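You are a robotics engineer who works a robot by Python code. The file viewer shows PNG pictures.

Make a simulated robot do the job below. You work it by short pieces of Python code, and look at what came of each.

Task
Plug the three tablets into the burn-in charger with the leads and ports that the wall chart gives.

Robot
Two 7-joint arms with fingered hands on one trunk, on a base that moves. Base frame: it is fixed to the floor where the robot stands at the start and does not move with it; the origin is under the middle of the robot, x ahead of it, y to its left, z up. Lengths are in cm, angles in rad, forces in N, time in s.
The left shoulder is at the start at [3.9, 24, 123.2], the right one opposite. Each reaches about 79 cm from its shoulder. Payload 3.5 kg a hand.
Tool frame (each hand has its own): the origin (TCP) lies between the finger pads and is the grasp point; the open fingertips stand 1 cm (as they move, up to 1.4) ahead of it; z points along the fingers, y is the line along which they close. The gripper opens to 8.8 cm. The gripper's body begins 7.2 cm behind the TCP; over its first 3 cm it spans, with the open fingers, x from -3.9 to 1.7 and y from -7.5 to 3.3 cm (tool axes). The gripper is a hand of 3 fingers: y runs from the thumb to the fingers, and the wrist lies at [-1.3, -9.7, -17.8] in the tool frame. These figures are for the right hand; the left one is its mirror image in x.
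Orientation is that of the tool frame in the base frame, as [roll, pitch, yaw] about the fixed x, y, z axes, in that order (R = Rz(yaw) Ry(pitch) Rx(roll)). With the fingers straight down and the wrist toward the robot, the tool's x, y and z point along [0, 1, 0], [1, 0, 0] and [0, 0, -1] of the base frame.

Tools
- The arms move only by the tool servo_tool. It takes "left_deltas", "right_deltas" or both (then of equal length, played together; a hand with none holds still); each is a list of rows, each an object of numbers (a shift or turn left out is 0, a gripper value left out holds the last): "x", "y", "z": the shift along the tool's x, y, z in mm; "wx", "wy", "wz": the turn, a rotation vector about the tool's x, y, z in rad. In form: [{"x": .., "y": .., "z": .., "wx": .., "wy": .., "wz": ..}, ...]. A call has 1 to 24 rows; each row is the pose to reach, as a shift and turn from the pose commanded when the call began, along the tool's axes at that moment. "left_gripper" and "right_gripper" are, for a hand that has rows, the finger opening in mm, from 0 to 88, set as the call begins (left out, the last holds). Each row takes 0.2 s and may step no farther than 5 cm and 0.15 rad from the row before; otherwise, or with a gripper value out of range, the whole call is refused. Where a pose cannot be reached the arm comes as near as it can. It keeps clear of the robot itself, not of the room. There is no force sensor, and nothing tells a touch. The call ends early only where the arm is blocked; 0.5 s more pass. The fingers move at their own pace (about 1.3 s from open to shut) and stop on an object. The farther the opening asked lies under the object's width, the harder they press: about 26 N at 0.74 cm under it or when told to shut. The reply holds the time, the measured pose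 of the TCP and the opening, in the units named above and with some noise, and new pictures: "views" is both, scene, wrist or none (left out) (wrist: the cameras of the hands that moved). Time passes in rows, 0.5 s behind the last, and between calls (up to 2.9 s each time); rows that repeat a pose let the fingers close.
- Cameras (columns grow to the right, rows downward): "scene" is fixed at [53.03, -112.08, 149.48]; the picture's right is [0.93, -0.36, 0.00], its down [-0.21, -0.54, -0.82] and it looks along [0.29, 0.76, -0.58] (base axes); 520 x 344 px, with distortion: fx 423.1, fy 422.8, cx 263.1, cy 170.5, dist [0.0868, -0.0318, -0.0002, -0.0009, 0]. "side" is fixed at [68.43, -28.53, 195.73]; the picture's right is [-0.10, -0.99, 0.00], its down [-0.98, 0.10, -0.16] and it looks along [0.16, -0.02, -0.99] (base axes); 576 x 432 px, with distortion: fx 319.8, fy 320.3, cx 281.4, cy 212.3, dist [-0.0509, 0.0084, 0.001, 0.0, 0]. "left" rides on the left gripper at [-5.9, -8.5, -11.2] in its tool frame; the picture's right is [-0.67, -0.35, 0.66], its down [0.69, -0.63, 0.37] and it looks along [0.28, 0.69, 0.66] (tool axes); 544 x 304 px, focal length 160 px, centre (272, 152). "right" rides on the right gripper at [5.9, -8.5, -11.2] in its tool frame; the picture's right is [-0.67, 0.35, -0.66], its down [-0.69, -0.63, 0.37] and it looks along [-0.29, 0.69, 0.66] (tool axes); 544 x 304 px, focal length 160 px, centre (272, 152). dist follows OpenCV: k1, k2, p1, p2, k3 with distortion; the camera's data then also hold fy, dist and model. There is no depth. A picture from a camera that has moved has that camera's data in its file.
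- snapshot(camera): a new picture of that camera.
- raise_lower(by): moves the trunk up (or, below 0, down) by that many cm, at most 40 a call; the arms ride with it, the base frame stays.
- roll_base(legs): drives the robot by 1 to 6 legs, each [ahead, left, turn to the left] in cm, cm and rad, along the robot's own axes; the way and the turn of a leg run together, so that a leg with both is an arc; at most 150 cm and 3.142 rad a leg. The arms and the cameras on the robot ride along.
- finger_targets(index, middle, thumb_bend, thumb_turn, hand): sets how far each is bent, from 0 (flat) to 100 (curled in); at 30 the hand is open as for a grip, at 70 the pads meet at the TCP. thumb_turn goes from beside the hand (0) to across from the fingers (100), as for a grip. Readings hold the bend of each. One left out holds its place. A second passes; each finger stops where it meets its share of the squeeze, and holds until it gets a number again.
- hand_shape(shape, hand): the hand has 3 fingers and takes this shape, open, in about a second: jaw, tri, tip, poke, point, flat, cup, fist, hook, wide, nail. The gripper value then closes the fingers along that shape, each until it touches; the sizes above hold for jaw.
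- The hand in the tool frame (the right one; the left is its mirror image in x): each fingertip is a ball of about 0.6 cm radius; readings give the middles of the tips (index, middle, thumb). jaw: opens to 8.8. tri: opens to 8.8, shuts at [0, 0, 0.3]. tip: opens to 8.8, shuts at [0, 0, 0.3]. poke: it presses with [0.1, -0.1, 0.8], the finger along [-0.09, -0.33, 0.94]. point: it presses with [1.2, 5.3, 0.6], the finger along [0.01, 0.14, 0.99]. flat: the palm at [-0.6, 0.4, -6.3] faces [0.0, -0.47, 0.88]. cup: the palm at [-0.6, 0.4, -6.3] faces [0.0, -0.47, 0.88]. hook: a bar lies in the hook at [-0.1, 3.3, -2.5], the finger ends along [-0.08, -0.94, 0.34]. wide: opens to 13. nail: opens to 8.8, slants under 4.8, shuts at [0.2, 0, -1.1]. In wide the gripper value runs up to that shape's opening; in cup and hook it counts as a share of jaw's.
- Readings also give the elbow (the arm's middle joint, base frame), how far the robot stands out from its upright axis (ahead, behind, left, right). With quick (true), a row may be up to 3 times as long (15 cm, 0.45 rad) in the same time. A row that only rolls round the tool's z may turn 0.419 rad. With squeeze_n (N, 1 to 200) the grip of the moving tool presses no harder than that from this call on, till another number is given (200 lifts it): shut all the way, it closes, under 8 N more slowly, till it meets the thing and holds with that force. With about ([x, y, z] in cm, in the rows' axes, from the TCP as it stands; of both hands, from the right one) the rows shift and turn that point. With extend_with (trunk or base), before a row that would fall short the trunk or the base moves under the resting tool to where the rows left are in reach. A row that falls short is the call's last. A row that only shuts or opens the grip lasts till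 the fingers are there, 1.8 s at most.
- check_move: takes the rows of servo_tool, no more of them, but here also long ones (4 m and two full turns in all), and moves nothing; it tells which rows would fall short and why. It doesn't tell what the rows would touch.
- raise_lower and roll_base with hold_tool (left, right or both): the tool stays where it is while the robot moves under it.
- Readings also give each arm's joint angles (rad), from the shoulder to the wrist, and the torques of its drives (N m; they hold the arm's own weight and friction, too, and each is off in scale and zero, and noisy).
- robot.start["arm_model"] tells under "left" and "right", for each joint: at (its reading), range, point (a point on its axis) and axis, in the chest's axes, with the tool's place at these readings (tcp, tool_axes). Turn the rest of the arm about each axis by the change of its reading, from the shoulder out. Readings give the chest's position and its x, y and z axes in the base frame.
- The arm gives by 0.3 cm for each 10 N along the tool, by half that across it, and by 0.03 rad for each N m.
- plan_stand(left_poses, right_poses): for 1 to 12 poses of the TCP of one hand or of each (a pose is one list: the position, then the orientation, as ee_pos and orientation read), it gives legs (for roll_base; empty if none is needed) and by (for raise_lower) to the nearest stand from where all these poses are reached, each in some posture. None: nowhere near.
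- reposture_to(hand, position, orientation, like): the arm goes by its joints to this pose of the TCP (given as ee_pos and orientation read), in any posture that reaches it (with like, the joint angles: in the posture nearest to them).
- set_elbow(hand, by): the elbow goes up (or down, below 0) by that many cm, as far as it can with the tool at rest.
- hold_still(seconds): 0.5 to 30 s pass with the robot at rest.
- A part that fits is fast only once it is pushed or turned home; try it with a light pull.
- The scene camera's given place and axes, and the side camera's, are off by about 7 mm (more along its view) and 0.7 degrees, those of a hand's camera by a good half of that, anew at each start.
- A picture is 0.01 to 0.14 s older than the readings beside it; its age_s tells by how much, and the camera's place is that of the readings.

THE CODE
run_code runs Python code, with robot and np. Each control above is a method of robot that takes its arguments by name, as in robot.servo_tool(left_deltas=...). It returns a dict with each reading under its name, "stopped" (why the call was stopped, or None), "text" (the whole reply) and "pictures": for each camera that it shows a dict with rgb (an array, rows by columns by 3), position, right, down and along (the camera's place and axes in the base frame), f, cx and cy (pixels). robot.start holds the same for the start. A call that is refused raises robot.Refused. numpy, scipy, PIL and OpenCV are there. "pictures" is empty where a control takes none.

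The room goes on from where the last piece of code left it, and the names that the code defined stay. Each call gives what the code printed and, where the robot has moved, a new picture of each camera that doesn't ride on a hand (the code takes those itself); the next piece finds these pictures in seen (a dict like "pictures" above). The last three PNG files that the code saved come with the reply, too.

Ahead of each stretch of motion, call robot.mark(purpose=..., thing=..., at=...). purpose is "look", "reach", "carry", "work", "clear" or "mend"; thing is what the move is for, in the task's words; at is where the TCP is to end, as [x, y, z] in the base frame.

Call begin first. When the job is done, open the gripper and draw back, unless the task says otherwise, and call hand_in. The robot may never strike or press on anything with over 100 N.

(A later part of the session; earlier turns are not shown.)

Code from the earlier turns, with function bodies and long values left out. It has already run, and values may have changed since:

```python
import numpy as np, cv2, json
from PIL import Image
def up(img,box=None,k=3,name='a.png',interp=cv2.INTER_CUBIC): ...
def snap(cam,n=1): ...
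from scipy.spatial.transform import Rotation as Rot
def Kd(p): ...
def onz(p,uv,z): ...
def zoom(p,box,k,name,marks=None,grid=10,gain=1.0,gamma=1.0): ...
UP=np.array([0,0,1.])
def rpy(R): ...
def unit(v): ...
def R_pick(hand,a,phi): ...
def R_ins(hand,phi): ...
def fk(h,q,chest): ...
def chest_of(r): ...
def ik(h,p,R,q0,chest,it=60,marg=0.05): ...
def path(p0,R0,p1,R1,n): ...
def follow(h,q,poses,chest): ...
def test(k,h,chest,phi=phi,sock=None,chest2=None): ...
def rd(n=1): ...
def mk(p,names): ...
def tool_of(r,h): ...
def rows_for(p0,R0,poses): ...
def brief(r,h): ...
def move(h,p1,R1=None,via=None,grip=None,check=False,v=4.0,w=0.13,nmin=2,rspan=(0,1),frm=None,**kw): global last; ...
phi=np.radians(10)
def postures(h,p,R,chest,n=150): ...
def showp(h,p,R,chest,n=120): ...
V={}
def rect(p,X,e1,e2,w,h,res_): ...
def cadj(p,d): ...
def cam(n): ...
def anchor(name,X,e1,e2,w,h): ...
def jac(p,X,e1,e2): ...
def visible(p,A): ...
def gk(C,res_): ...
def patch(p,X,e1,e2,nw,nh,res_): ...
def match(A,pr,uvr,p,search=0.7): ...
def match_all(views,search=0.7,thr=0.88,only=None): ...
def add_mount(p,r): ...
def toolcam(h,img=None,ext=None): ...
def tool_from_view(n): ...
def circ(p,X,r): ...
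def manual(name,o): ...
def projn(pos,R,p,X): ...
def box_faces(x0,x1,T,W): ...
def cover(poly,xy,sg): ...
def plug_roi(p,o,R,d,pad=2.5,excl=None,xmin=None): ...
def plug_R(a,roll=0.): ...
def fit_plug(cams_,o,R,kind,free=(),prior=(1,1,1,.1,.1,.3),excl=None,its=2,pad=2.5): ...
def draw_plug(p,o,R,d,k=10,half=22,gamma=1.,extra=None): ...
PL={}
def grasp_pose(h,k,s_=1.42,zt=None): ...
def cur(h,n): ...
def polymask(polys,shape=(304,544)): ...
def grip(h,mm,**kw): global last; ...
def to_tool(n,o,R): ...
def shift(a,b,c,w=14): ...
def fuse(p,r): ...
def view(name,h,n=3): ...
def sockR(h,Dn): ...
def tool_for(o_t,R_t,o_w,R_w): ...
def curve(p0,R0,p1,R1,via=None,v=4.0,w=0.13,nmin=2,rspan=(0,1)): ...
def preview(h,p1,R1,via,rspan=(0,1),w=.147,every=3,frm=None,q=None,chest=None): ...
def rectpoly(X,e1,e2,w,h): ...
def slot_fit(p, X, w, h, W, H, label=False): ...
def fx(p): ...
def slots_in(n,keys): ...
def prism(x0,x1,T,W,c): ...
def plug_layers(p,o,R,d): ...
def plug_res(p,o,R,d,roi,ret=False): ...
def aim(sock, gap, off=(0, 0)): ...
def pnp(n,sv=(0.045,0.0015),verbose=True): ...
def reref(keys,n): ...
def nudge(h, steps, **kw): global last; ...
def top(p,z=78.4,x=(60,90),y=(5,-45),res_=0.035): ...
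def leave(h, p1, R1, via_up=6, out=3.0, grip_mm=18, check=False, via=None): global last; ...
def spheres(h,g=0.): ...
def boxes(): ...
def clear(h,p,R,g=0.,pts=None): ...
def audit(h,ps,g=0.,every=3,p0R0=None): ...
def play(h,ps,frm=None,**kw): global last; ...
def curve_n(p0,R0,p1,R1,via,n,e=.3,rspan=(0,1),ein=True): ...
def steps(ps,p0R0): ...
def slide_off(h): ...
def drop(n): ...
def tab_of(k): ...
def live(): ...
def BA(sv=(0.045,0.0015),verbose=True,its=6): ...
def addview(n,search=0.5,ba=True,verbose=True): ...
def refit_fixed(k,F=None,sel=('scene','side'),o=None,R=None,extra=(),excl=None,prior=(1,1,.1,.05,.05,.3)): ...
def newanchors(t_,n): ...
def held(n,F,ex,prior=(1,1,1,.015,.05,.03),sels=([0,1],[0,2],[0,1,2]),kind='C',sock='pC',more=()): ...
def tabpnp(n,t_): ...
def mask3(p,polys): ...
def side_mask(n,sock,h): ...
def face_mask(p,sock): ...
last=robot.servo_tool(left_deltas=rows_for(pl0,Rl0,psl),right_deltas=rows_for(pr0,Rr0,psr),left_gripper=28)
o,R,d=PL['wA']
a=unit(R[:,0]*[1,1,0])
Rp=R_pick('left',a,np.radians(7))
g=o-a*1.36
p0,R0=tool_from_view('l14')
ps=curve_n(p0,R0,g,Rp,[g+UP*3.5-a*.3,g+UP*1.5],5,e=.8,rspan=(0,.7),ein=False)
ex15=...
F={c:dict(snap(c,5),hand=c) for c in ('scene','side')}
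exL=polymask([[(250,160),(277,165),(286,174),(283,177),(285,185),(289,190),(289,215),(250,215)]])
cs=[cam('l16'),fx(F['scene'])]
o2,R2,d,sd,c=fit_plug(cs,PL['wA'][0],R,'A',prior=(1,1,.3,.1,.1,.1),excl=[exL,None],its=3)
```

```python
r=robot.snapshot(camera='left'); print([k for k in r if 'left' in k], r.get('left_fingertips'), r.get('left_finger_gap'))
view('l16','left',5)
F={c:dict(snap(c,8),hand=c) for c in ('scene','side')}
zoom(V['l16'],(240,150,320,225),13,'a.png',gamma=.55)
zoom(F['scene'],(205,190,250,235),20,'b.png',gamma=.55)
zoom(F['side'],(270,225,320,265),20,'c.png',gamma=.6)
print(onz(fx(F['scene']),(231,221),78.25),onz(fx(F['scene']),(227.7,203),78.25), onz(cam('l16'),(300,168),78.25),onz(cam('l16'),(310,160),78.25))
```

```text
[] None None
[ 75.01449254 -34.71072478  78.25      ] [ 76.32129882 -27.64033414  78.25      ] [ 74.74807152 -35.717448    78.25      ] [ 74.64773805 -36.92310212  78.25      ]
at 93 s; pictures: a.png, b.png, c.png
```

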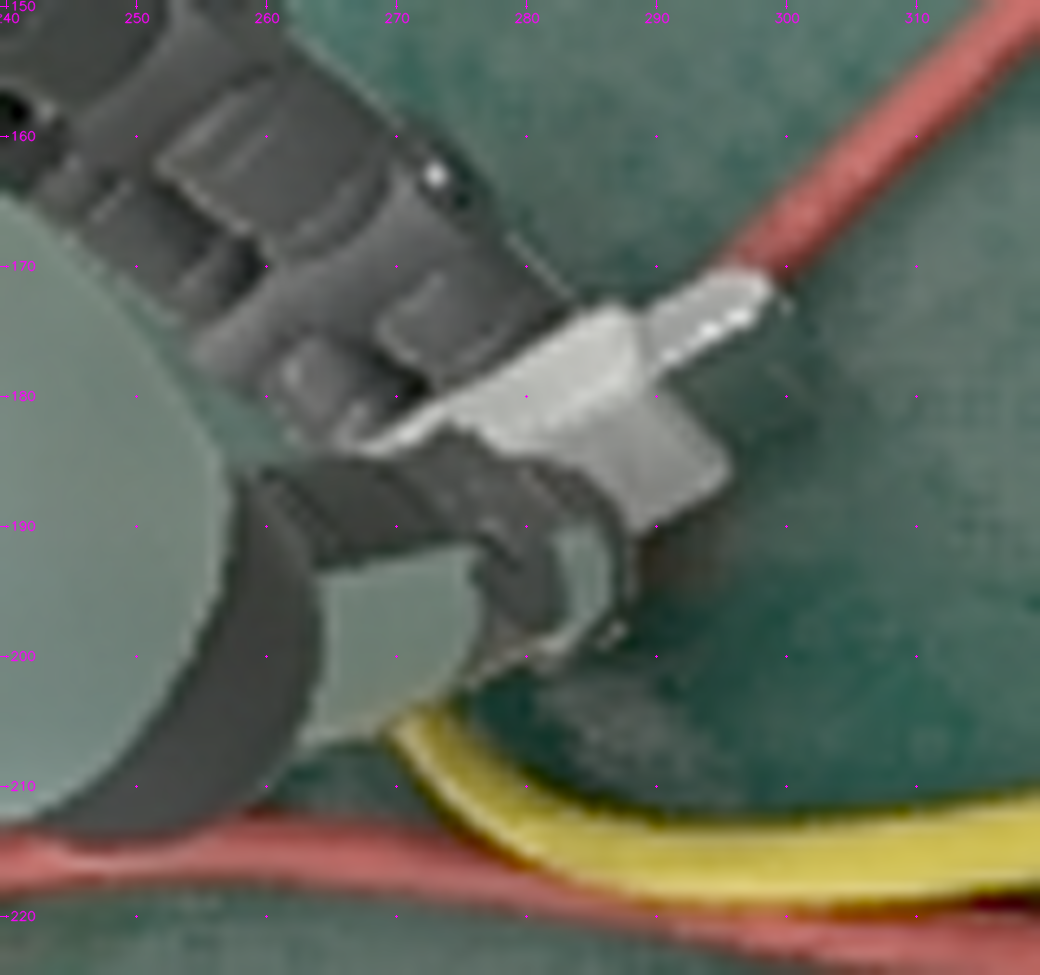

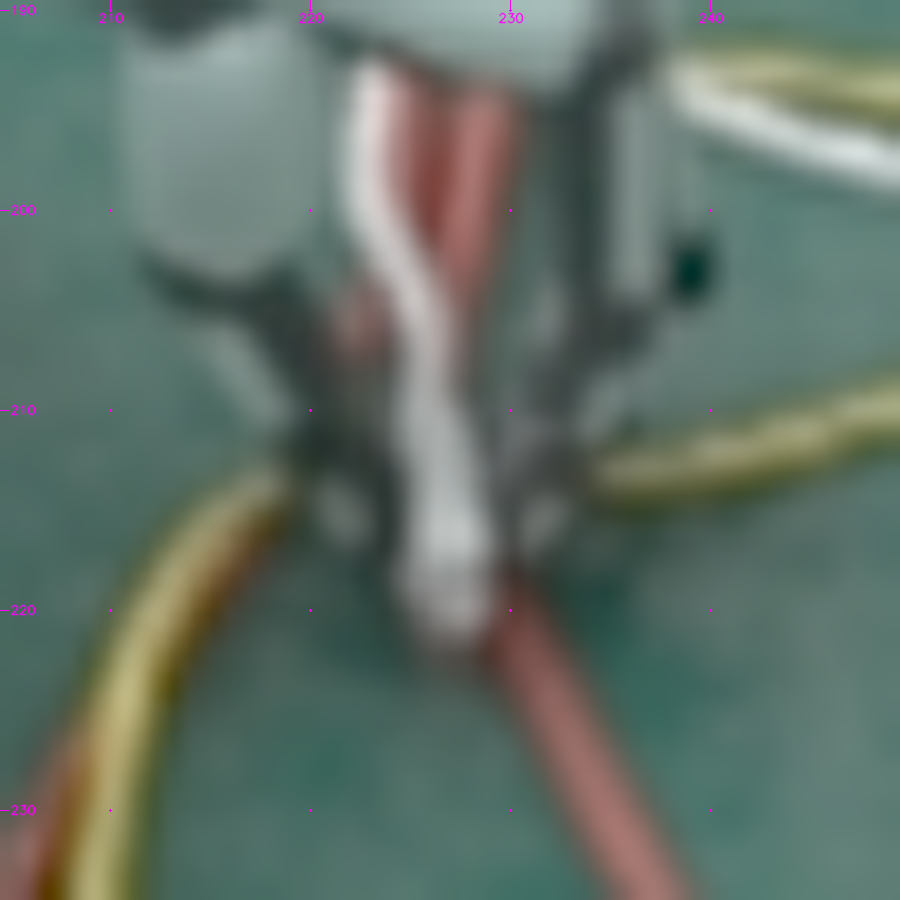

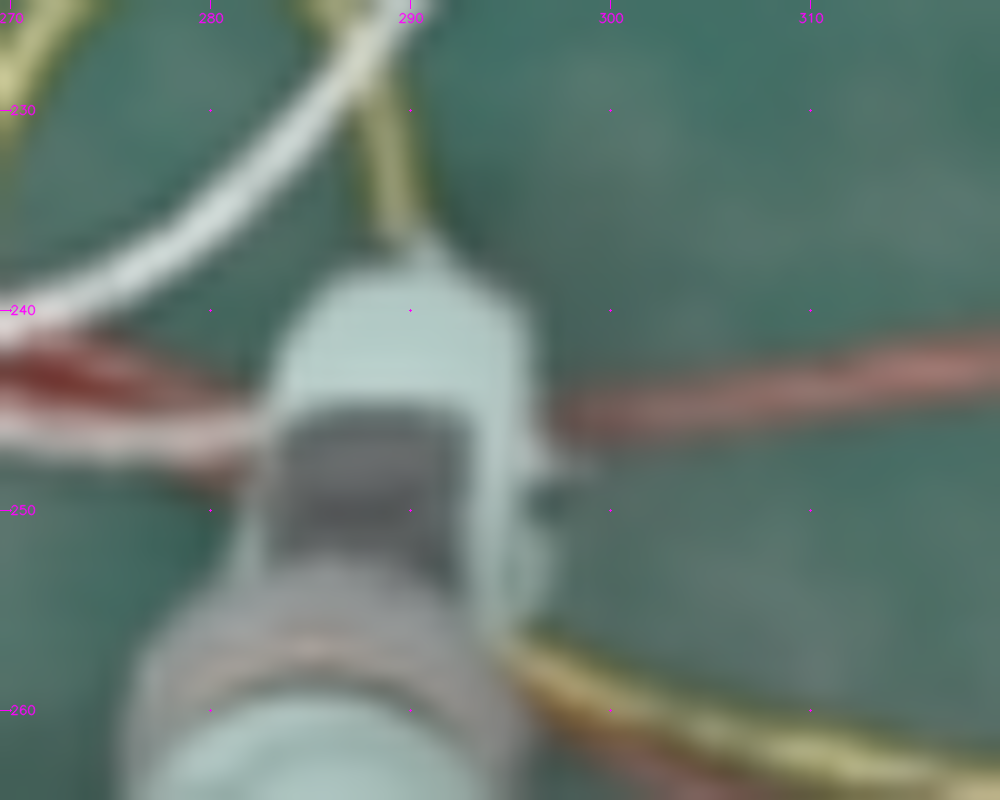

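```python
o_t,R_t=to_tool('l16',o2,R2)
# plug frame sign: make the insertion use the left-hand orientation
pp,Rq=aim('port1',7.0)
print(pp.round(2),np.degrees(Rot.from_matrix(Rq@R_ins('left',phi).T).as_rotvec()).round(1))
p0,R0=tool_of(last,'left')
p1=p0+np.array([.5,-1.6,3.6])
ps=curve_n(p0,R0,p1,R0,[p0+UP*2.2],4,e=.8)
robot.mark(purpose='carry',thing='white lead to port 1',at=pp.tolist())
play('left',ps)
F={c:dict(snap(c,6),hand=c) for c in ('scene','side')}
view('l17','left',4)
up(V['l17']['rgb'],None,2,'a.png')
zoom(F['scene'],(190,170,260,250),12,'b.png',gamma=.65)
```

```text
[ 83.49 -59.29  82.79] [7.2 4.4 4.5]
t 93.7 stopped None left [74.94, -34.94, 83.17] [3.14, 0.122, 1.481] gap 0.14 tips [[-0.55, 0.7, 0.26], [0.64, 0.8, 0.39], [0.01, -0.73, 0.18]] 
  q [0.812, 0.742, -0.82, 2.267, 1.066, -1.927, 1.848] tau [8.85, 3.37, 3.87, 2.86, -0.32, 0.2, 0.06] elbow [57.73, -4.09, 93.0] chest [33.76, -43.84, 110.77]
  err [ 0.07 -0.23  0.05] [-0.001  0.002 -0.   ]
at 94 s; pictures: scene, side, a.png, b.png
```

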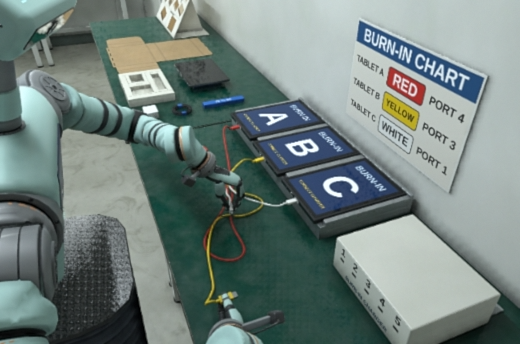

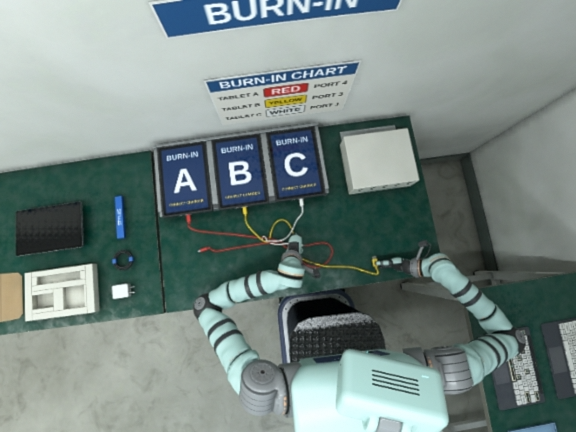

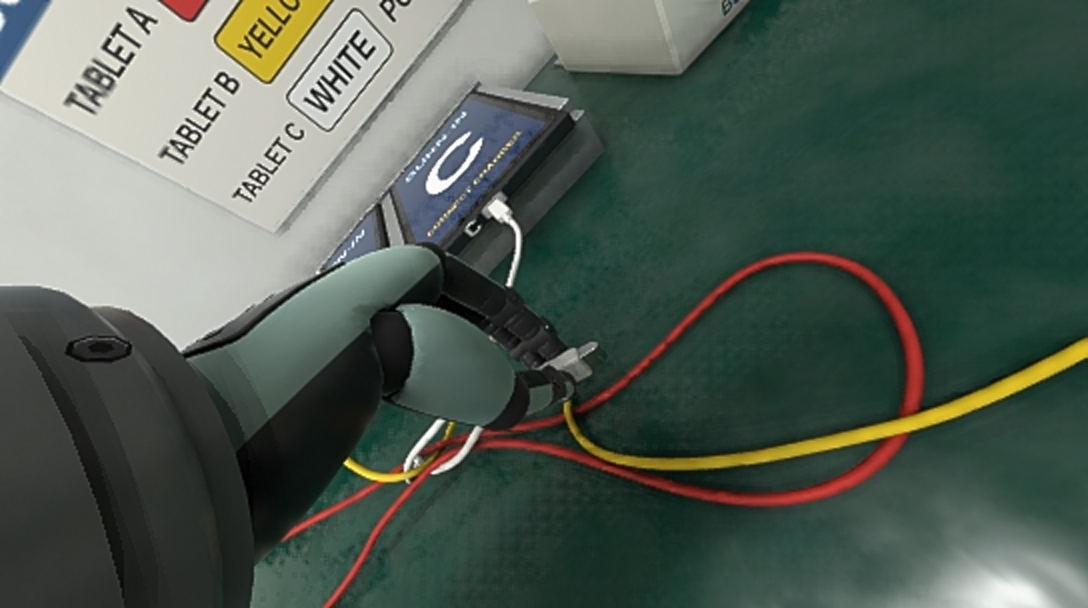

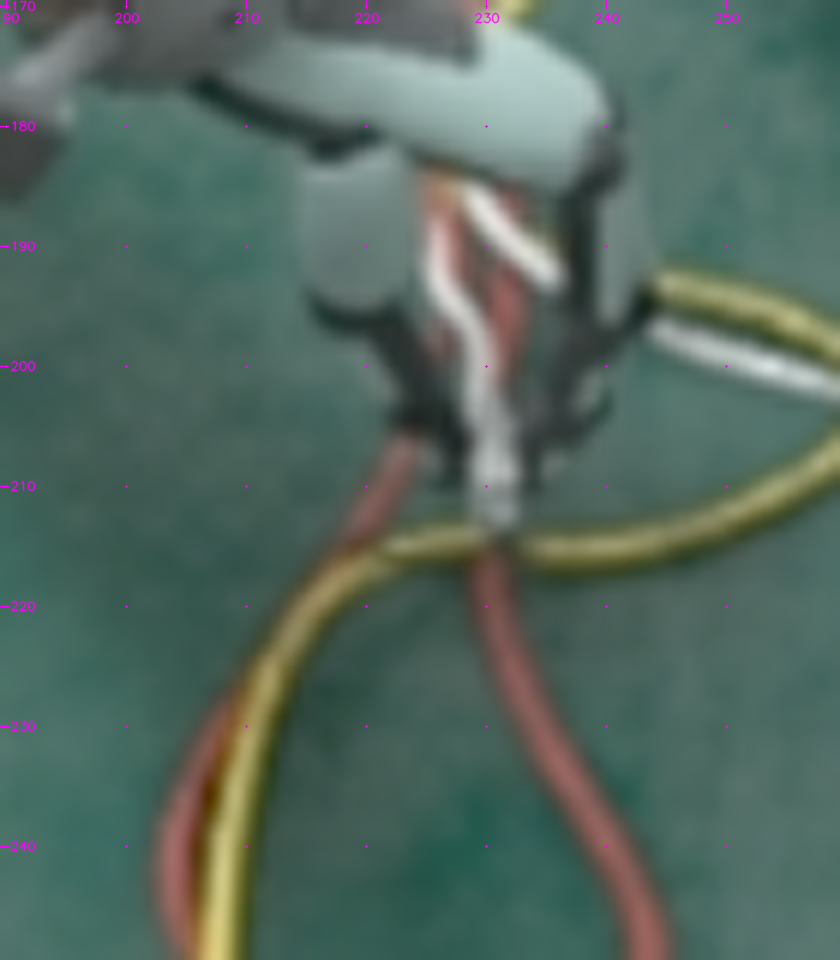

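```python
addview('l17',ba=False)
t,Rt=tool_from_view('l17')
cs=[cam('l17'),fx(F['scene'])]
o2,R2,d,sd,c=fit_plug(cs,t+Rt@o_t,Rt@R_t,'A',prior=(1,1,.3,.1,.1,.1),excl=[exL,None],its=3)
print(o2.round(2),np.degrees(rpy(R2)).round(1),sd.round(2),c,[x.round(2) for x in to_tool('l17',o2,R2)])
Image.fromarray(np.hstack([draw_plug(p,o2,R2,d,12,24,gamma=.6) for p in cs])).save('a.png')
o_t,R_t=to_tool('l17',o2,R2)
pp,Rq=aim('port1',7.0)
print(pp.round(2),np.degrees(Rot.from_matrix(Rq@R_ins('left',phi).T).as_rotvec()).round(1))
p0,R0=tool_of(last,'left')
ps=curve(p0,R0,pp+UP*.5,Rq,[p0+np.array([1,-6,5]),pp+np.array([-4,5,6])],3.2,.13)
audit('left',ps,every=2)
pe,Re=aim('port1',0.); audit('left',ps+[(pe,Re)],every=100)
view('r27','right',3); up(V['r27']['rgb'],None,2,'b.png')
```

```text
l17 ['w01', 'w02', 'w03', 'w12', 'w13', 'w23'] [-0.011  0.007 -0.006  0.     0.001  0.001]
[ 74.59 -36.24  82.62] [  -7.6    7.7 -100.4] [0.02 0.04 0.05 0.02 0.02 0.02] 280.6549212107296 [array([-1.35, -0.24,  0.65]), array([[-0.96, -0.06, -0.26],
       [-0.09,  0.99,  0.12],
       [ 0.25,  0.14, -0.96]])]
[ 83.5  -59.43  82.68] [7.1 5.2 5. ]
1 [ 75.1 -35.9  83.9] {'tray': (12.6, 6), 'charger': (23.4, 5), 'table': (4.8, 1)} elb [58. -5. 93.] [ 0.84  0.7  -0.79  2.23  1.15 -1.98  1.95] 0.02
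3 [ 75.4 -37.4  84.8] {'tray': (12.5, 5), 'charger': (22.3, 5), 'table': (5.6, 1)} elb [59. -7. 93.] [ 0.87  0.65 -0.76  2.19  1.26 -2.05  2.1 ] 0.0
5 [ 75.9 -39.4  85.7] {'tray': (12.1, 5), 'charger': (20.7, 5), 'table': (6.3, 1)} elb [61. -8. 93.] [ 0.91  0.6  -0.74  2.13  1.36 -2.09  2.28] 0.0
7 [ 76.5 -42.1  86.4] {'tray': (11.6, 5), 'charger': (18.8, 5), 'table': (7.0, 1)} elb [ 62. -10.  93.] [ 0.95  0.53 -0.71  2.04  1.44 -2.1   2.47] 0.0
9 [ 77.4 -45.1  87. ] {'tray': (11.0, 5), 'charger': (16.5, 3), 'table': (7.5, 1)} elb [ 62. -13.  92.] [ 0.97  0.46 -0.69  1.95  1.48 -2.07  2.64] 0.0
11 [ 78.4 -48.4  87.1] {'tray': (10.3, 5), 'charger': (13.9, 3), 'table': (7.4, 4)} elb [ 62. -15.  92.] [ 0.98  0.37 -0.67  1.84  1.48 -2.01  2.79] 0.0
13 [ 79.5 -51.5  86.9] {'tray': (9.4, 7), 'charger': (11.7, 3), 'table': (6.8, 6)} elb [ 62. -18.  91.] [ 0.97  0.28 -0.64  1.74  1.44 -1.92  2.9 ] 0.0
15 [ 80.6 -54.3  86.2] {'tray': (8.7, 7), 'charger': (9.9, 3), 'table': (4.8, 16)} elb [ 59. -22.  88.] [ 0.88  0.08 -0.49  1.64  1.32 -1.94  2.95] 0.01
17 [ 81.6 -56.5  85.4] {'tray': (8.4, 7), 'charger': (8.8, 3), 'table': (3.5, 16)} elb [ 57. -27.  87.] [ 0.81 -0.1  -0.34  1.55  1.17 -1.92  2.95] 0.0
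19 [ 82.5 -58.1  84.4] {'tray': (8.6, 7), 'charger': (8.1, 3), 'table': (3.5, 6)} elb [ 55. -30.  87.] [ 0.78 -0.21 -0.25  1.48  1.06 -1.83  2.95] 0.0
21 [ 83.2 -59.1  83.5] {'tray': (8.6, 15), 'charger': (7.6, 0), 'table': (2.6, 5)} elb [ 54. -31.  87.] [ 0.76 -0.28 -0.19  1.42  0.98 -1.75  2.95] 0.0
22 [ 83.5 -59.4  83.2] {'tray': (7.9, 15), 'charger': (7.4, 0), 'table': (2.1, 5)} elb [ 54. -32.  87.] [ 0.76 -0.3  -0.16  1.4   0.96 -1.72  2.95] 0.0
23 every row is in reach
23 [ 90.5 -59.2  82.7] {'tray': (2.4, 11), 'charger': (0.4, 0), 'table': (1.6, 5)} elb [ 60. -31.  91.] [ 1.02 -0.23 -0.04  1.01  0.99 -1.52  2.77] 0.0
24 every row is in reach
at 94 s; pictures: scene, side, a.png, b.png
```

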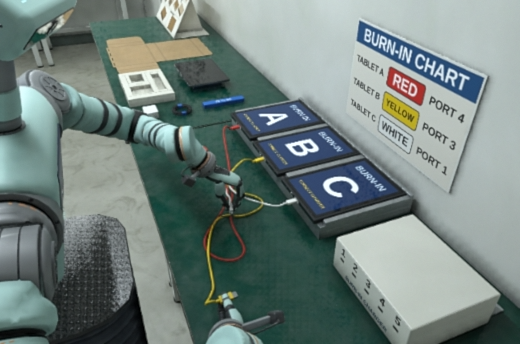

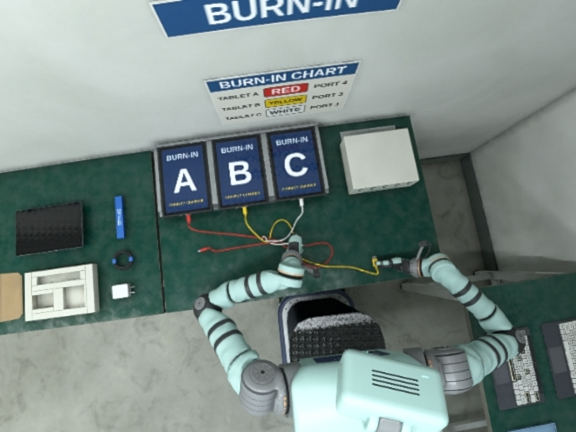

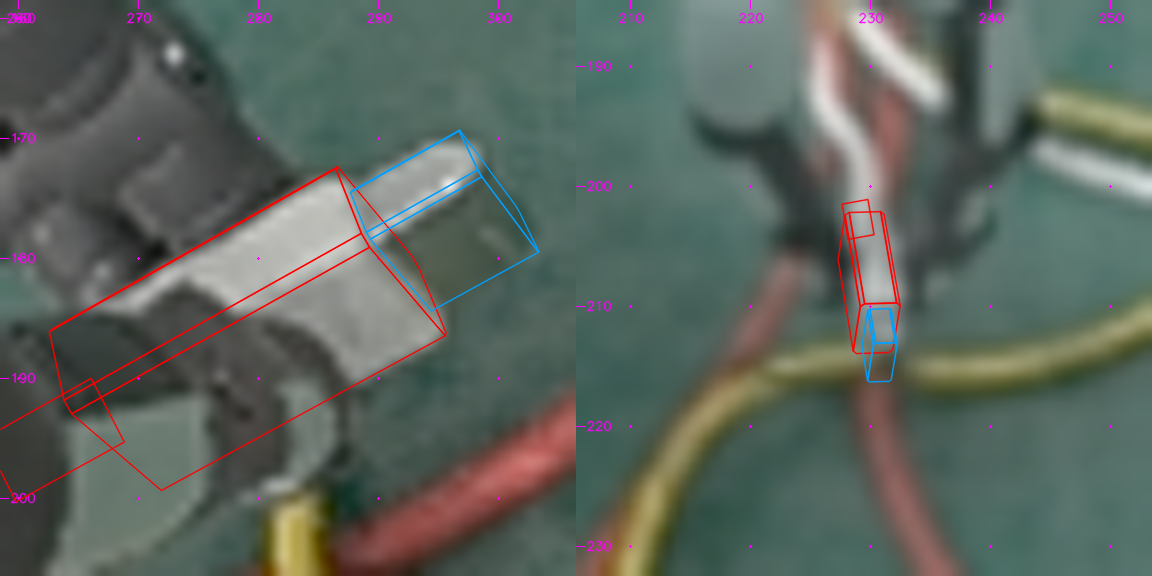

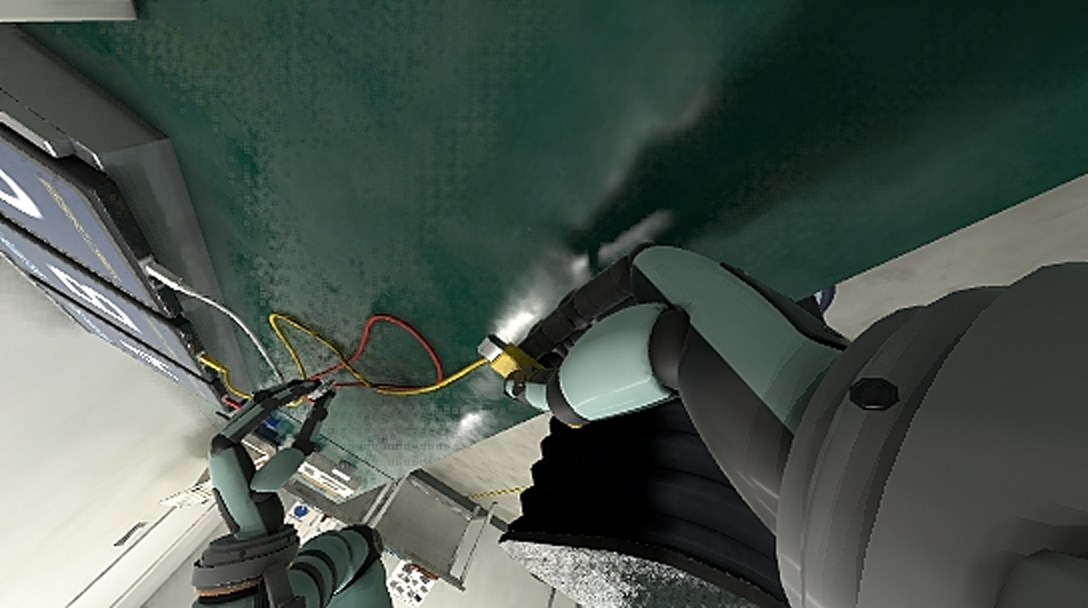

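```python
print(robot.check_move(left_deltas=rows_for(p0,R0,ps))['text'])
print([j['range'] for j in robot.start['arm_model']['left']['joints']] if 'joints' in robot.start['arm_model']['left'] else robot.start['arm_model']['left'])
for n in V:
    if n[0]=='l' and 'rd' in V[n]: print(n,V[n]['rd']['left_ee_pos'],V[n]['rd']['left_joint angles'],V[n]['rd']['left_elbow'],V[n]['rd']['chest position'])
```

```text
every row is in reach
left fingertips at the last pose, as now bent (base frame): [[83.9, -59.4, 82.4], [82.8, -59.9, 82.4], [83.5, -59.6, 83.9]]
{'at': [0.55589, -0.10315, -0.28623, 2.15007, 0.93986, -2.73039, 1.48929], 'range': [[-1.15192, 2.96706], [-0.40143, 2.56563], [-2.56563, 2.56563], [0.03491, 2.51327], [-2.86234, 2.86234], [-2.86234, 2.86234], [-3.00197, 3.00197]], 'point': [[3.74, 17.43, 0.09], [4.79, 24.08, 0.37], [9.19, 22.77, -7.41], [21.65, 18.49, -24.12], [27.36, 14.94, -17.28], [34.47, 9.57, -0.01], [38.04, 9.57, -4.18]], 'axis': [[0.0005, -0.9556, -0.2945], [0.8484, -0.1555, 0.5061], [-0.4872, 0.1448, 0.8612], [-0.4382, -0.8935, -0.0977], [-0.3655, 0.2765, -0.8888], [-0.9809, -0.0708, -0.1814], [-0.6504, 0.0007, 0.7596]], 'slides': [False, False, False, False, False, False, False], 'tcp': [45.24, 8.28, -17.15], 'tool_axes': [[-0.0001, 1.0, -0.001], [0.9981, 0.0001, 0.0623], [0.0623, -0.001, -0.9981]]}
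l0 [43.32, 8.08, 103.08] [0.557, -0.103, -0.286, 2.15, 0.939, -2.73, 1.489] [19.33, 18.19, 97.97] [-0.84, -0.12, 123.16]
l2 [65.05, -17.11, 86.02] [0.108, 0.892, 0.26, 2.19, 2.238, -1.984, 0.113] [39.65, 1.21, 91.73] [34.06, -46.73, 110.87]
l3 [64.57, -18.01, 80.61] [0.052, 0.756, 0.199, 2.152, 2.072, -1.967, -0.01] [37.93, -1.57, 88.62] [34.06, -46.74, 110.87]
l4 [64.46, -18.23, 79.12] [0.044, 0.724, 0.183, 2.128, 2.039, -1.963, -0.058] [37.57, -2.3, 87.97] [34.05, -46.77, 110.88]
l5 [64.56, -18.25, 79.13] [0.042, 0.721, 0.183, 2.133, 2.028, -1.962, -0.059] [37.25, -2.14, 87.58] [34.02, -46.78, 110.87]
l6 [81.84, -37.32, 83.13] [0.597, 0.815, -0.529, 1.801, 1.81, -1.117, 2.663] [52.42, -3.5, 91.31] [34.04, -46.64, 110.81]
l7 [88.69, -37.38, 82.7] [0.808, 0.74, -0.592, 1.511, 1.864, -1.204, 2.655] [58.01, -6.64, 93.24] [34.07, -46.65, 110.81]
l12 [74.77, -18.86, 91.02] [0.466, 1.365, -0.227, 2.37, 1.438, -1.525, 1.279] [46.69, 5.63, 104.49] [33.97, -46.75, 110.99]
l13 [74.58, -15.96, 91.06] [0.471, 1.365, -0.229, 2.368, 1.44, -1.527, 1.279] [46.58, 8.8, 104.87] [33.68, -43.91, 110.93]
l14 [74.75, -31.97, 85.95] [0.806, 0.852, -0.735, 2.351, 1.176, -1.951, 1.951] [57.03, -1.11, 95.09] [33.75, -43.83, 110.77]
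l15 [74.37, -33.12, 79.5] [0.717, 0.791, -0.85, 2.248, 0.92, -1.766, 1.761] [54.81, -2.34, 92.33] [33.73, -43.83, 110.77]
l16 [74.37, -33.11, 79.52] [0.717, 0.791, -0.85, 2.25, 0.92, -1.766, 1.761] [54.81, -2.34, 92.33] [33.77, -43.84, 110.77]
l17 [74.94, -34.94, 83.17] [0.812, 0.742, -0.82, 2.267, 1.066, -1.927, 1.848] [57.73, -4.09, 93.0] [33.76, -43.84, 110.77]
at 94 s; pictures: scene, side
```

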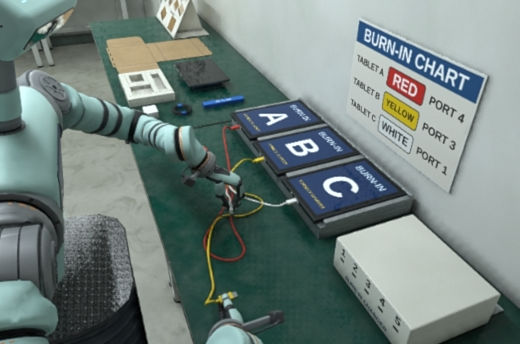

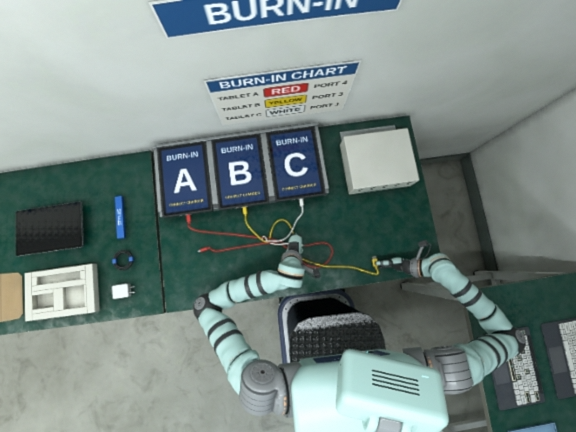

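```python
ch=chest_of(last); print(ch)
def fam(h,p,R,ch,q0):
    # walk the null space from q0
    out=[]
    for sgn in (1,-1):
        q,e,er,pts=ik(h,p,R,q0,ch); prev=None
        for i in range(40):
            tp,tR,pts,axs=fk(h,q,ch); J=np.r_[np.cross(axs,tp-pts).T/20,axs.T]; n=np.linalg.svd(J)[2][-1]
            if prev is None: n=n*sgn
            elif n@prev<0: n=-n
            prev=n; q2,e,er,pts=ik(h,p,R,q+n*.15,ch)
            if e+20*er>.1 or np.abs(q2-q).max()<.02: break
            q=q2; out.append((sgn*(i+1),q.copy(),pts[3].copy(),clear(h,p,R,0,pts)['table']))
    for i,q,e,c in sorted(out,key=lambda x:x[0])[::2]: print(i,q.round(2),e.round(0),c)
q=np.array([0.76,-0.3,-0.16,1.4,0.96,-1.72,2.95])
print('pre'); fam('left',pp+UP*2,Rq,ch,q)
print('end'); fam('left',pe,Re,ch,q)
```

```text
(array([ 33.76, -43.84, 110.77]), array([[ 9.81800565e-01, -2.29967609e-03,  1.89900929e-01],
       [ 2.39553611e-03,  9.99997093e-01, -2.75245122e-04],
       [-1.89899744e-01,  7.25150348e-04,  9.81803219e-01]]))
pre
end
-3 [ 1.03 -0.35  0.19  1.01  0.83 -1.59  2.68] [ 58. -34.  92.] (1.6, 5)
-1 [ 1.02 -0.29  0.06  1.01  0.92 -1.56  2.73] [ 59. -32.  92.] (1.6, 5)
2 [ 1.03 -0.12 -0.25  1.02  1.14 -1.43  2.84] [ 61. -29.  92.] (1.6, 5)
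4 [ 1.07 -0.   -0.45  1.02  1.27 -1.32  2.89] [ 62. -26.  92.] (1.6, 5)
6 [ 1.13  0.1  -0.66  1.02  1.41 -1.19  2.93] [ 64. -24.  94.] (1.6, 5)
8 [ 1.21  0.18 -0.86  1.03  1.54 -1.05  2.95] [ 65. -23.  96.] (1.6, 5)
10 [ 1.3   0.25 -1.06  1.03  1.67 -0.91  2.94] [ 67. -22.  98.] (1.6, 5)
12 [ 1.39  0.29 -1.25  1.03  1.82 -0.78  2.91] [ 68. -22. 101.] (1.6, 5)
14 [ 1.49  0.32 -1.44  1.04  1.98 -0.65  2.85] [ 69. -22. 103.] (1.6, 5)
16 [ 1.57  0.32 -1.6   1.04  2.17 -0.55  2.75] [ 69. -22. 105.] (1.6, 5)
18 [ 1.65  0.31 -1.74  1.04  2.38 -0.47  2.63] [ 69. -23. 107.] (1.6, 5)
20 [ 1.71  0.3  -1.85  1.03  2.59 -0.41  2.48] [ 70. -24. 108.] (1.6, 5)
22 [ 1.75  0.28 -1.95  1.03  2.81 -0.38  2.33] [ 70. -25. 110.] (1.6, 5)
at 94 s; pictures: none, as the robot has not moved
```

```python
for gp,dz in ((5,.5),(4,.3),(3,0)):
    print(gp,dz); P,Rq=aim('port1',gp,(0,dz)); fam('left',P,Rq,ch,np.array([1.02,-0.29,0.06,1.01,0.92,-1.56,2.73]))
P,Rq=aim('port1',4.6,(0,.3))
for via,rs in (([p0+np.array([2.5,-6,4]),P+np.array([-1.5,7,4])],(0.05,1)),([p0+np.array([4,-6,4]),P+np.array([-.5,8,3])],(0.1,1))):
    ps=curve(p0,R0,P,Rq,via,3.2,.14,rspan=rs); audit('left',ps,every=2)
```

```text
5 0.5
1 [ 0.83 -0.28 -0.13  1.31  0.97 -1.67  2.92] [ 55. -32.  88.] (2.1, 5)
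4 0.3
1 [ 0.86 -0.28 -0.1   1.25  0.96 -1.65  2.88] [ 56. -32.  88.] (1.9, 5)
3 [ 0.88 -0.17 -0.25  1.26  1.06 -1.57  2.95] [ 57. -29.  88.] (1.9, 5)
3 0
-1 [ 0.89 -0.35  0.04  1.2   0.88 -1.66  2.79] [ 56. -33.  89.] (1.6, 5)
2 [ 0.9  -0.21 -0.18  1.2   1.03 -1.57  2.89] [ 58. -30.  89.] (1.6, 5)
4 [ 0.93 -0.11 -0.32  1.2   1.13 -1.49  2.95] [ 59. -28.  89.] (1.6, 5)
1 [ 75.3 -35.9  83.7] {'tray': (12.5, 6), 'charger': (23.1, 5), 'table': (4.7, 1)} elb [59. -5. 93.] [ 0.85  0.71 -0.83  2.24  1.09 -1.96  1.86] 0.01
3 [ 76.  -37.3  84.4] {'tray': (11.9, 6), 'charger': (21.8, 5), 'table': (5.3, 1)} elb [60. -7. 93.] [ 0.88  0.66 -0.79  2.18  1.19 -2.01  2.  ] 0.0
5 [ 77.  -39.2  85.1] {'tray': (11.0, 5), 'charger': (20.1, 5), 'table': (5.8, 1)} elb [61. -9. 93.] [ 0.91  0.59 -0.75  2.09  1.3  -2.05  2.16] 0.0
7 [ 78.2 -41.7  85.7] {'tray': (9.8, 5), 'charger': (17.9, 5), 'table': (6.3, 1)} elb [ 62. -11.  93.] [ 0.95  0.52 -0.71  1.99  1.38 -2.06  2.33] 0.0
9 [ 79.6 -44.5  86. ] {'tray': (8.5, 5), 'charger': (15.2, 3), 'table': (6.5, 1)} elb [ 62. -13.  92.] [ 0.98  0.44 -0.67  1.86  1.42 -2.03  2.48] 0.0
11 [ 81.2 -47.5  86.1] {'tray': (7.2, 5), 'charger': (12.3, 3), 'table': (6.4, 4)} elb [ 63. -16.  92.] [ 0.99  0.36 -0.64  1.73  1.43 -1.96  2.62] 0.0
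13 [ 82.6 -50.6  85.8] {'tray': (6.1, 5), 'charger': (9.4, 0), 'table': (5.9, 4)} elb [ 62. -18.  91.] [ 0.99  0.27 -0.6   1.61  1.41 -1.87  2.74] 0.0
15 [ 83.9 -53.3  85.3] {'tray': (5.2, 7), 'charger': (7.2, 0), 'table': (4.9, 6)} elb [ 62. -20.  91.] [ 0.98  0.19 -0.56  1.5   1.36 -1.76  2.84] 0.0
17 [ 84.8 -55.7  84.6] {'tray': (5.0, 7), 'charger': (5.7, 3), 'table': (3.9, 6)} elb [ 61. -22.  90.] [ 0.97  0.11 -0.53  1.42  1.31 -1.65  2.92] 0.0
19 [ 85.4 -57.6  83.9] {'tray': (5.7, 7), 'charger': (5.2, 3), 'table': (3.0, 6)} elb [ 59. -26.  89.] [ 0.91 -0.03 -0.4   1.35  1.19 -1.63  2.95] 0.0
21 [ 85.8 -58.9  83.2] {'tray': (6.4, 11), 'charger': (5.1, 0), 'table': (2.3, 5)} elb [ 57. -29.  88.] [ 0.87 -0.16 -0.27  1.3   1.08 -1.62  2.95] 0.0
22 [ 85.9 -59.3  83. ] {'tray': (6.7, 11), 'charger': (5.0, 0), 'table': (1.9, 5)} elb [ 57. -30.  88.] [ 0.85 -0.2  -0.22  1.29  1.04 -1.6   2.95] 0.0
23 every row is in reach
1 [ 75.5 -35.8  83.7] {'tray': (12.3, 6), 'charger': (23.0, 5), 'table': (4.7, 1)} elb [59. -5. 93.] [ 0.85  0.71 -0.82  2.23  1.09 -1.95  1.86] 0.01
3 [ 76.4 -37.1  84.3] {'tray': (11.6, 6), 'charger': (21.5, 5), 'table': (5.3, 1)} elb [60. -6. 93.] [ 0.89  0.67 -0.82  2.19  1.12 -1.98  1.89] 0.0
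5 [ 77.5 -38.9  84.9] {'tray': (10.6, 6), 'charger': (19.8, 5), 'table': (5.8, 1)} elb [61. -8. 93.] [ 0.92  0.6  -0.77  2.1   1.23 -2.02  2.04] 0.0
7 [ 78.8 -41.   85.4] {'tray': (9.3, 5), 'charger': (17.8, 5), 'table': (6.1, 1)} elb [ 62. -10.  93.] [ 0.95  0.53 -0.73  1.99  1.32 -2.04  2.2 ] 0.0
9 [ 80.3 -43.6  85.7] {'tray': (7.9, 5), 'charger': (15.4, 3), 'table': (6.2, 1)} elb [ 62. -13.  93.] [ 0.98  0.46 -0.69  1.86  1.38 -2.02  2.36] 0.0
11 [ 81.7 -46.4  85.7] {'tray': (6.5, 5), 'charger': (12.6, 3), 'table': (6.2, 1)} elb [ 63. -15.  92.] [ 1.    0.38 -0.65  1.73  1.41 -1.97  2.5 ] 0.0
13 [ 83.1 -49.3  85.5] {'tray': (5.4, 5), 'charger': (9.8, 0), 'table': (5.7, 4)} elb [ 63. -17.  92.] [ 1.    0.29 -0.6   1.61  1.4  -1.89  2.63] 0.0
15 [ 84.2 -52.   85. ] {'tray': (4.5, 7), 'charger': (7.4, 0), 'table': (4.8, 6)} elb [ 62. -20.  91.] [ 1.    0.21 -0.57  1.5   1.37 -1.79  2.74] 0.0
17 [ 85.  -54.5  84.5] {'tray': (4.3, 7), 'charger': (5.8, 0), 'table': (3.9, 6)} elb [ 62. -22.  91.] [ 0.98  0.14 -0.53  1.42  1.33 -1.69  2.85] 0.0
19 [ 85.5 -56.6  83.9] {'tray': (4.9, 7), 'charger': (5.0, 3), 'table': (3.1, 6)} elb [ 61. -23.  90.] [ 0.96  0.08 -0.51  1.36  1.28 -1.59  2.93] 0.0
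21 [ 85.8 -58.2  83.4] {'tray': (6.0, 11), 'charger': (5.0, 3), 'table': (2.5, 6)} elb [ 58. -27.  88.] [ 0.89 -0.08 -0.34  1.31  1.14 -1.61  2.95] 0.0
23 [ 85.9 -59.3  83. ] {'tray': (6.7, 11), 'charger': (5.0, 0), 'table': (1.9, 5)} elb [ 57. -30.  88.] [ 0.85 -0.2  -0.22  1.29  1.04 -1.6   2.95] 0.0
24 every row is in reach
at 94 s; pictures: scene, side
```

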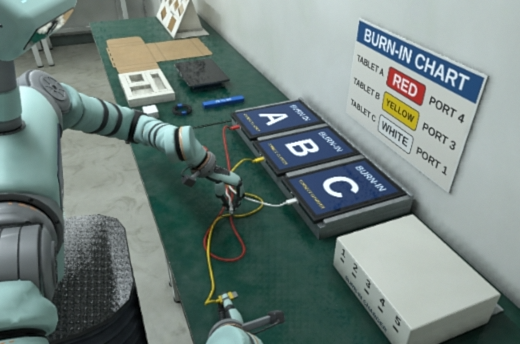

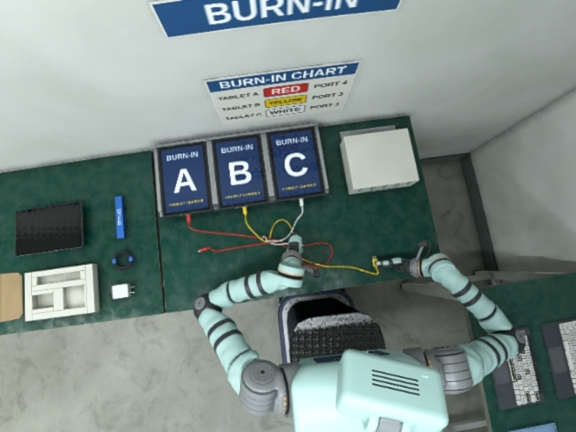

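```python
P,Rq=aim('port1',5.3,(0.2,.6))
Rm=Rot.from_rotvec(Rot.from_matrix(Rq@R0.T).as_rotvec()*.9).as_matrix()@R0
ps=curve(p0,R0,P,Rm,[p0+np.array([2.5,-6,4]),P+np.array([-1.5,7,3.5])],3.2,.14,rspan=(0.03,1)); audit('left',ps,every=4)
robot.mark(purpose='carry',thing='white lead to port 1',at=pe.tolist())
play('left',ps)
F={c:dict(snap(c,6),hand=c) for c in ('scene','side')}
view('l18','left',5)
up(V['l18']['rgb'],None,2,'a.png')
up(F['scene']['rgb'],(170,110,430,330),4,'b.png')
```

```text
3 [ 76.2 -37.8  84.6] {'tray': (11.7, 6), 'charger': (21.4, 5), 'table': (5.4, 1)} elb [60. -7. 93.] [ 0.88  0.64 -0.77  2.16  1.23 -2.03  2.06] 0.0
7 [ 78.8 -43.3  85.9] {'tray': (9.3, 5), 'charger': (16.5, 5), 'table': (6.4, 1)} elb [ 62. -12.  93.] [ 0.97  0.48 -0.7   1.93  1.4  -2.05  2.4 ] 0.0
11 [ 82.  -50.1  85.8] {'tray': (6.5, 5), 'charger': (10.1, 3), 'table': (6.0, 4)} elb [ 63. -18.  92.] [ 1.01  0.29 -0.63  1.64  1.4  -1.91  2.67] 0.0
15 [ 84.3 -55.9  84.6] {'tray': (5.0, 7), 'charger': (6.0, 3), 'table': (4.1, 6)} elb [ 62. -22.  91.] [ 1.    0.12 -0.56  1.42  1.3  -1.69  2.85] 0.0
19 [ 85.2 -59.2  83.3] {'tray': (6.2, 11), 'charger': (5.3, 5), 'table': (2.4, 6)} elb [ 60. -25.  90.] [ 0.97  0.01 -0.51  1.3   1.21 -1.53  2.95] 0.01
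20 every row is in reach
t 98.3 stopped None left [85.15, -59.13, 83.24] [-1.795, 0.082, -2.996] gap 0.14 tips [[-0.58, 0.67, 0.34], [0.55, 0.89, 0.35], [0.12, -0.77, 0.18]] 
  q [0.967, 0.042, -0.545, 1.325, 1.234, -1.503, 2.969] tau [11.85, -1.82, 2.42, 5.18, 0.15, 0.5, 0.06] elbow [60.65, -24.76, 89.85] chest [33.86, -43.89, 110.86]
  err [-0.05  0.04 -0.04] [-0.006 -0.001 -0.004]
at 99 s; pictures: scene, side, a.png, b.png
```

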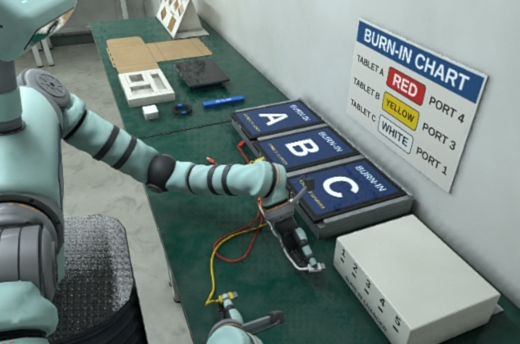

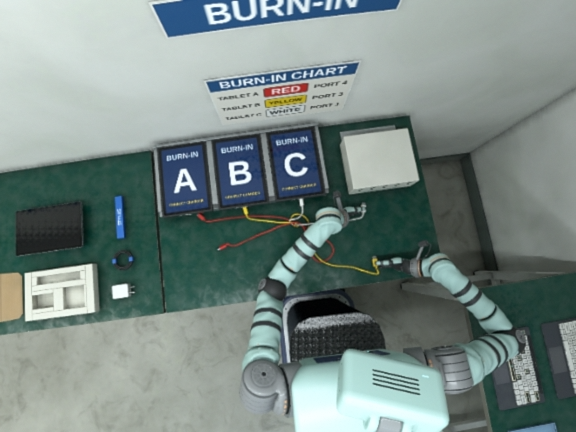

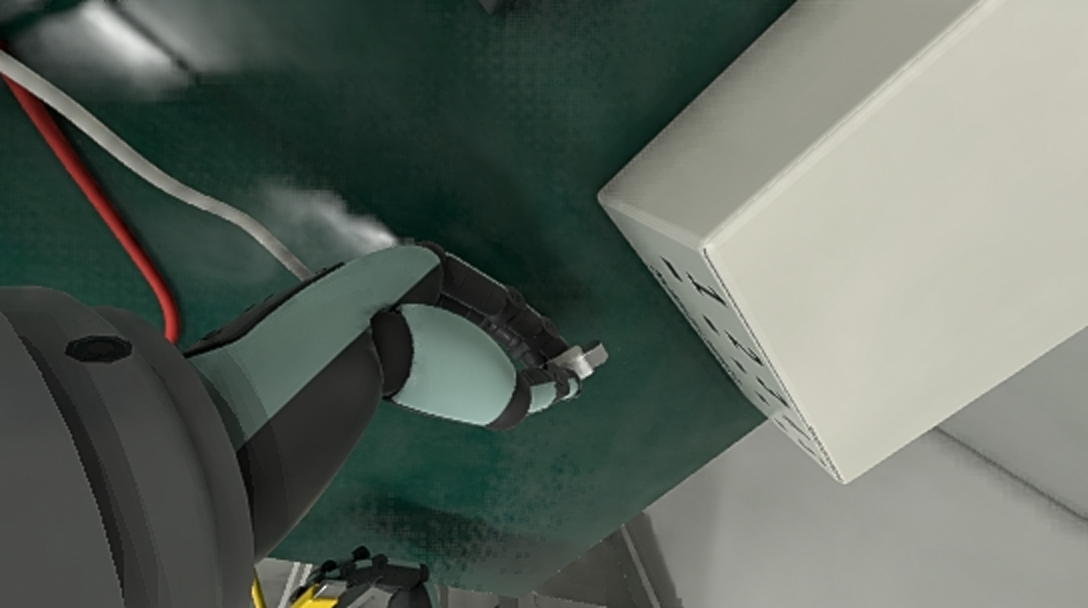

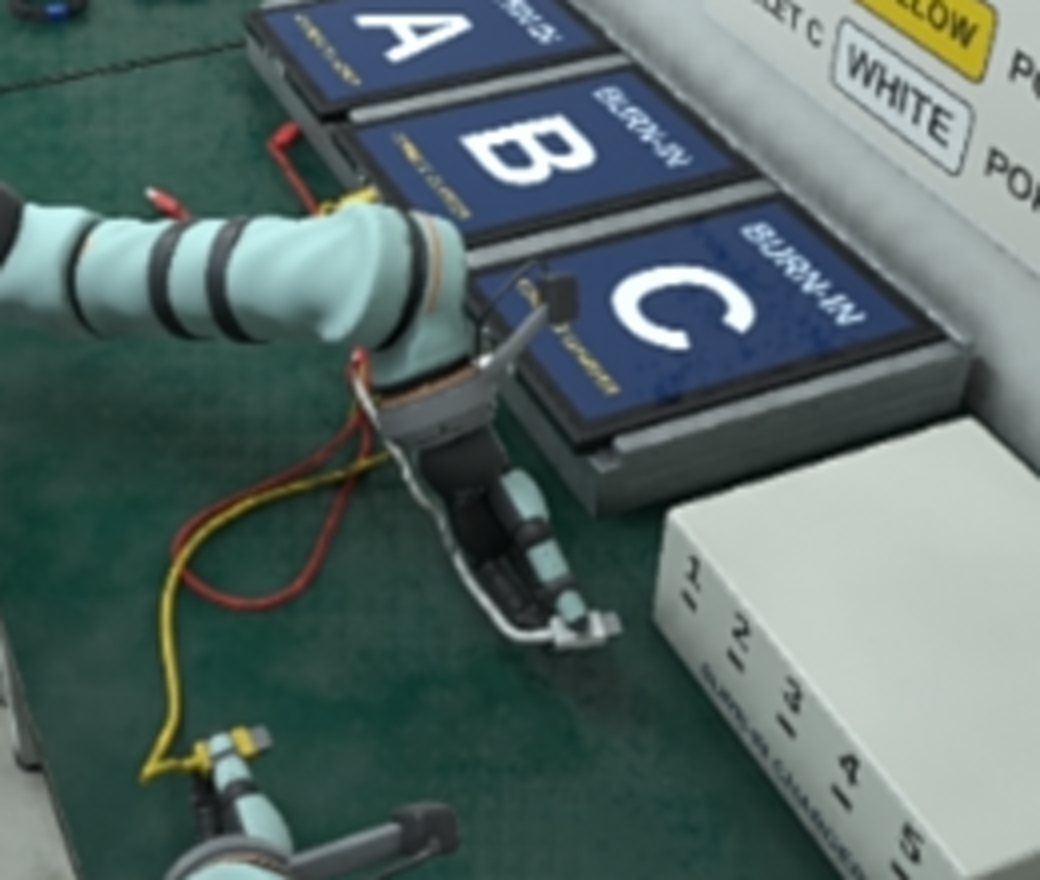

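```python
F={c:dict(snap(c,10),hand=c) for c in ('scene','side')}
zoom(F['side'],(175,185,395,285),7,'a.png',gamma=.7,grid=20)
zoom(F['scene'],(195,110,345,300),6,'b.png',gamma=.7,grid=20)
view('r28','right',5); zoom(V['r28'],(0,80,260,240),6,'c.png',gamma=.7,grid=20)
```

```text
at 99 s; pictures: a.png, b.png, c.png
```

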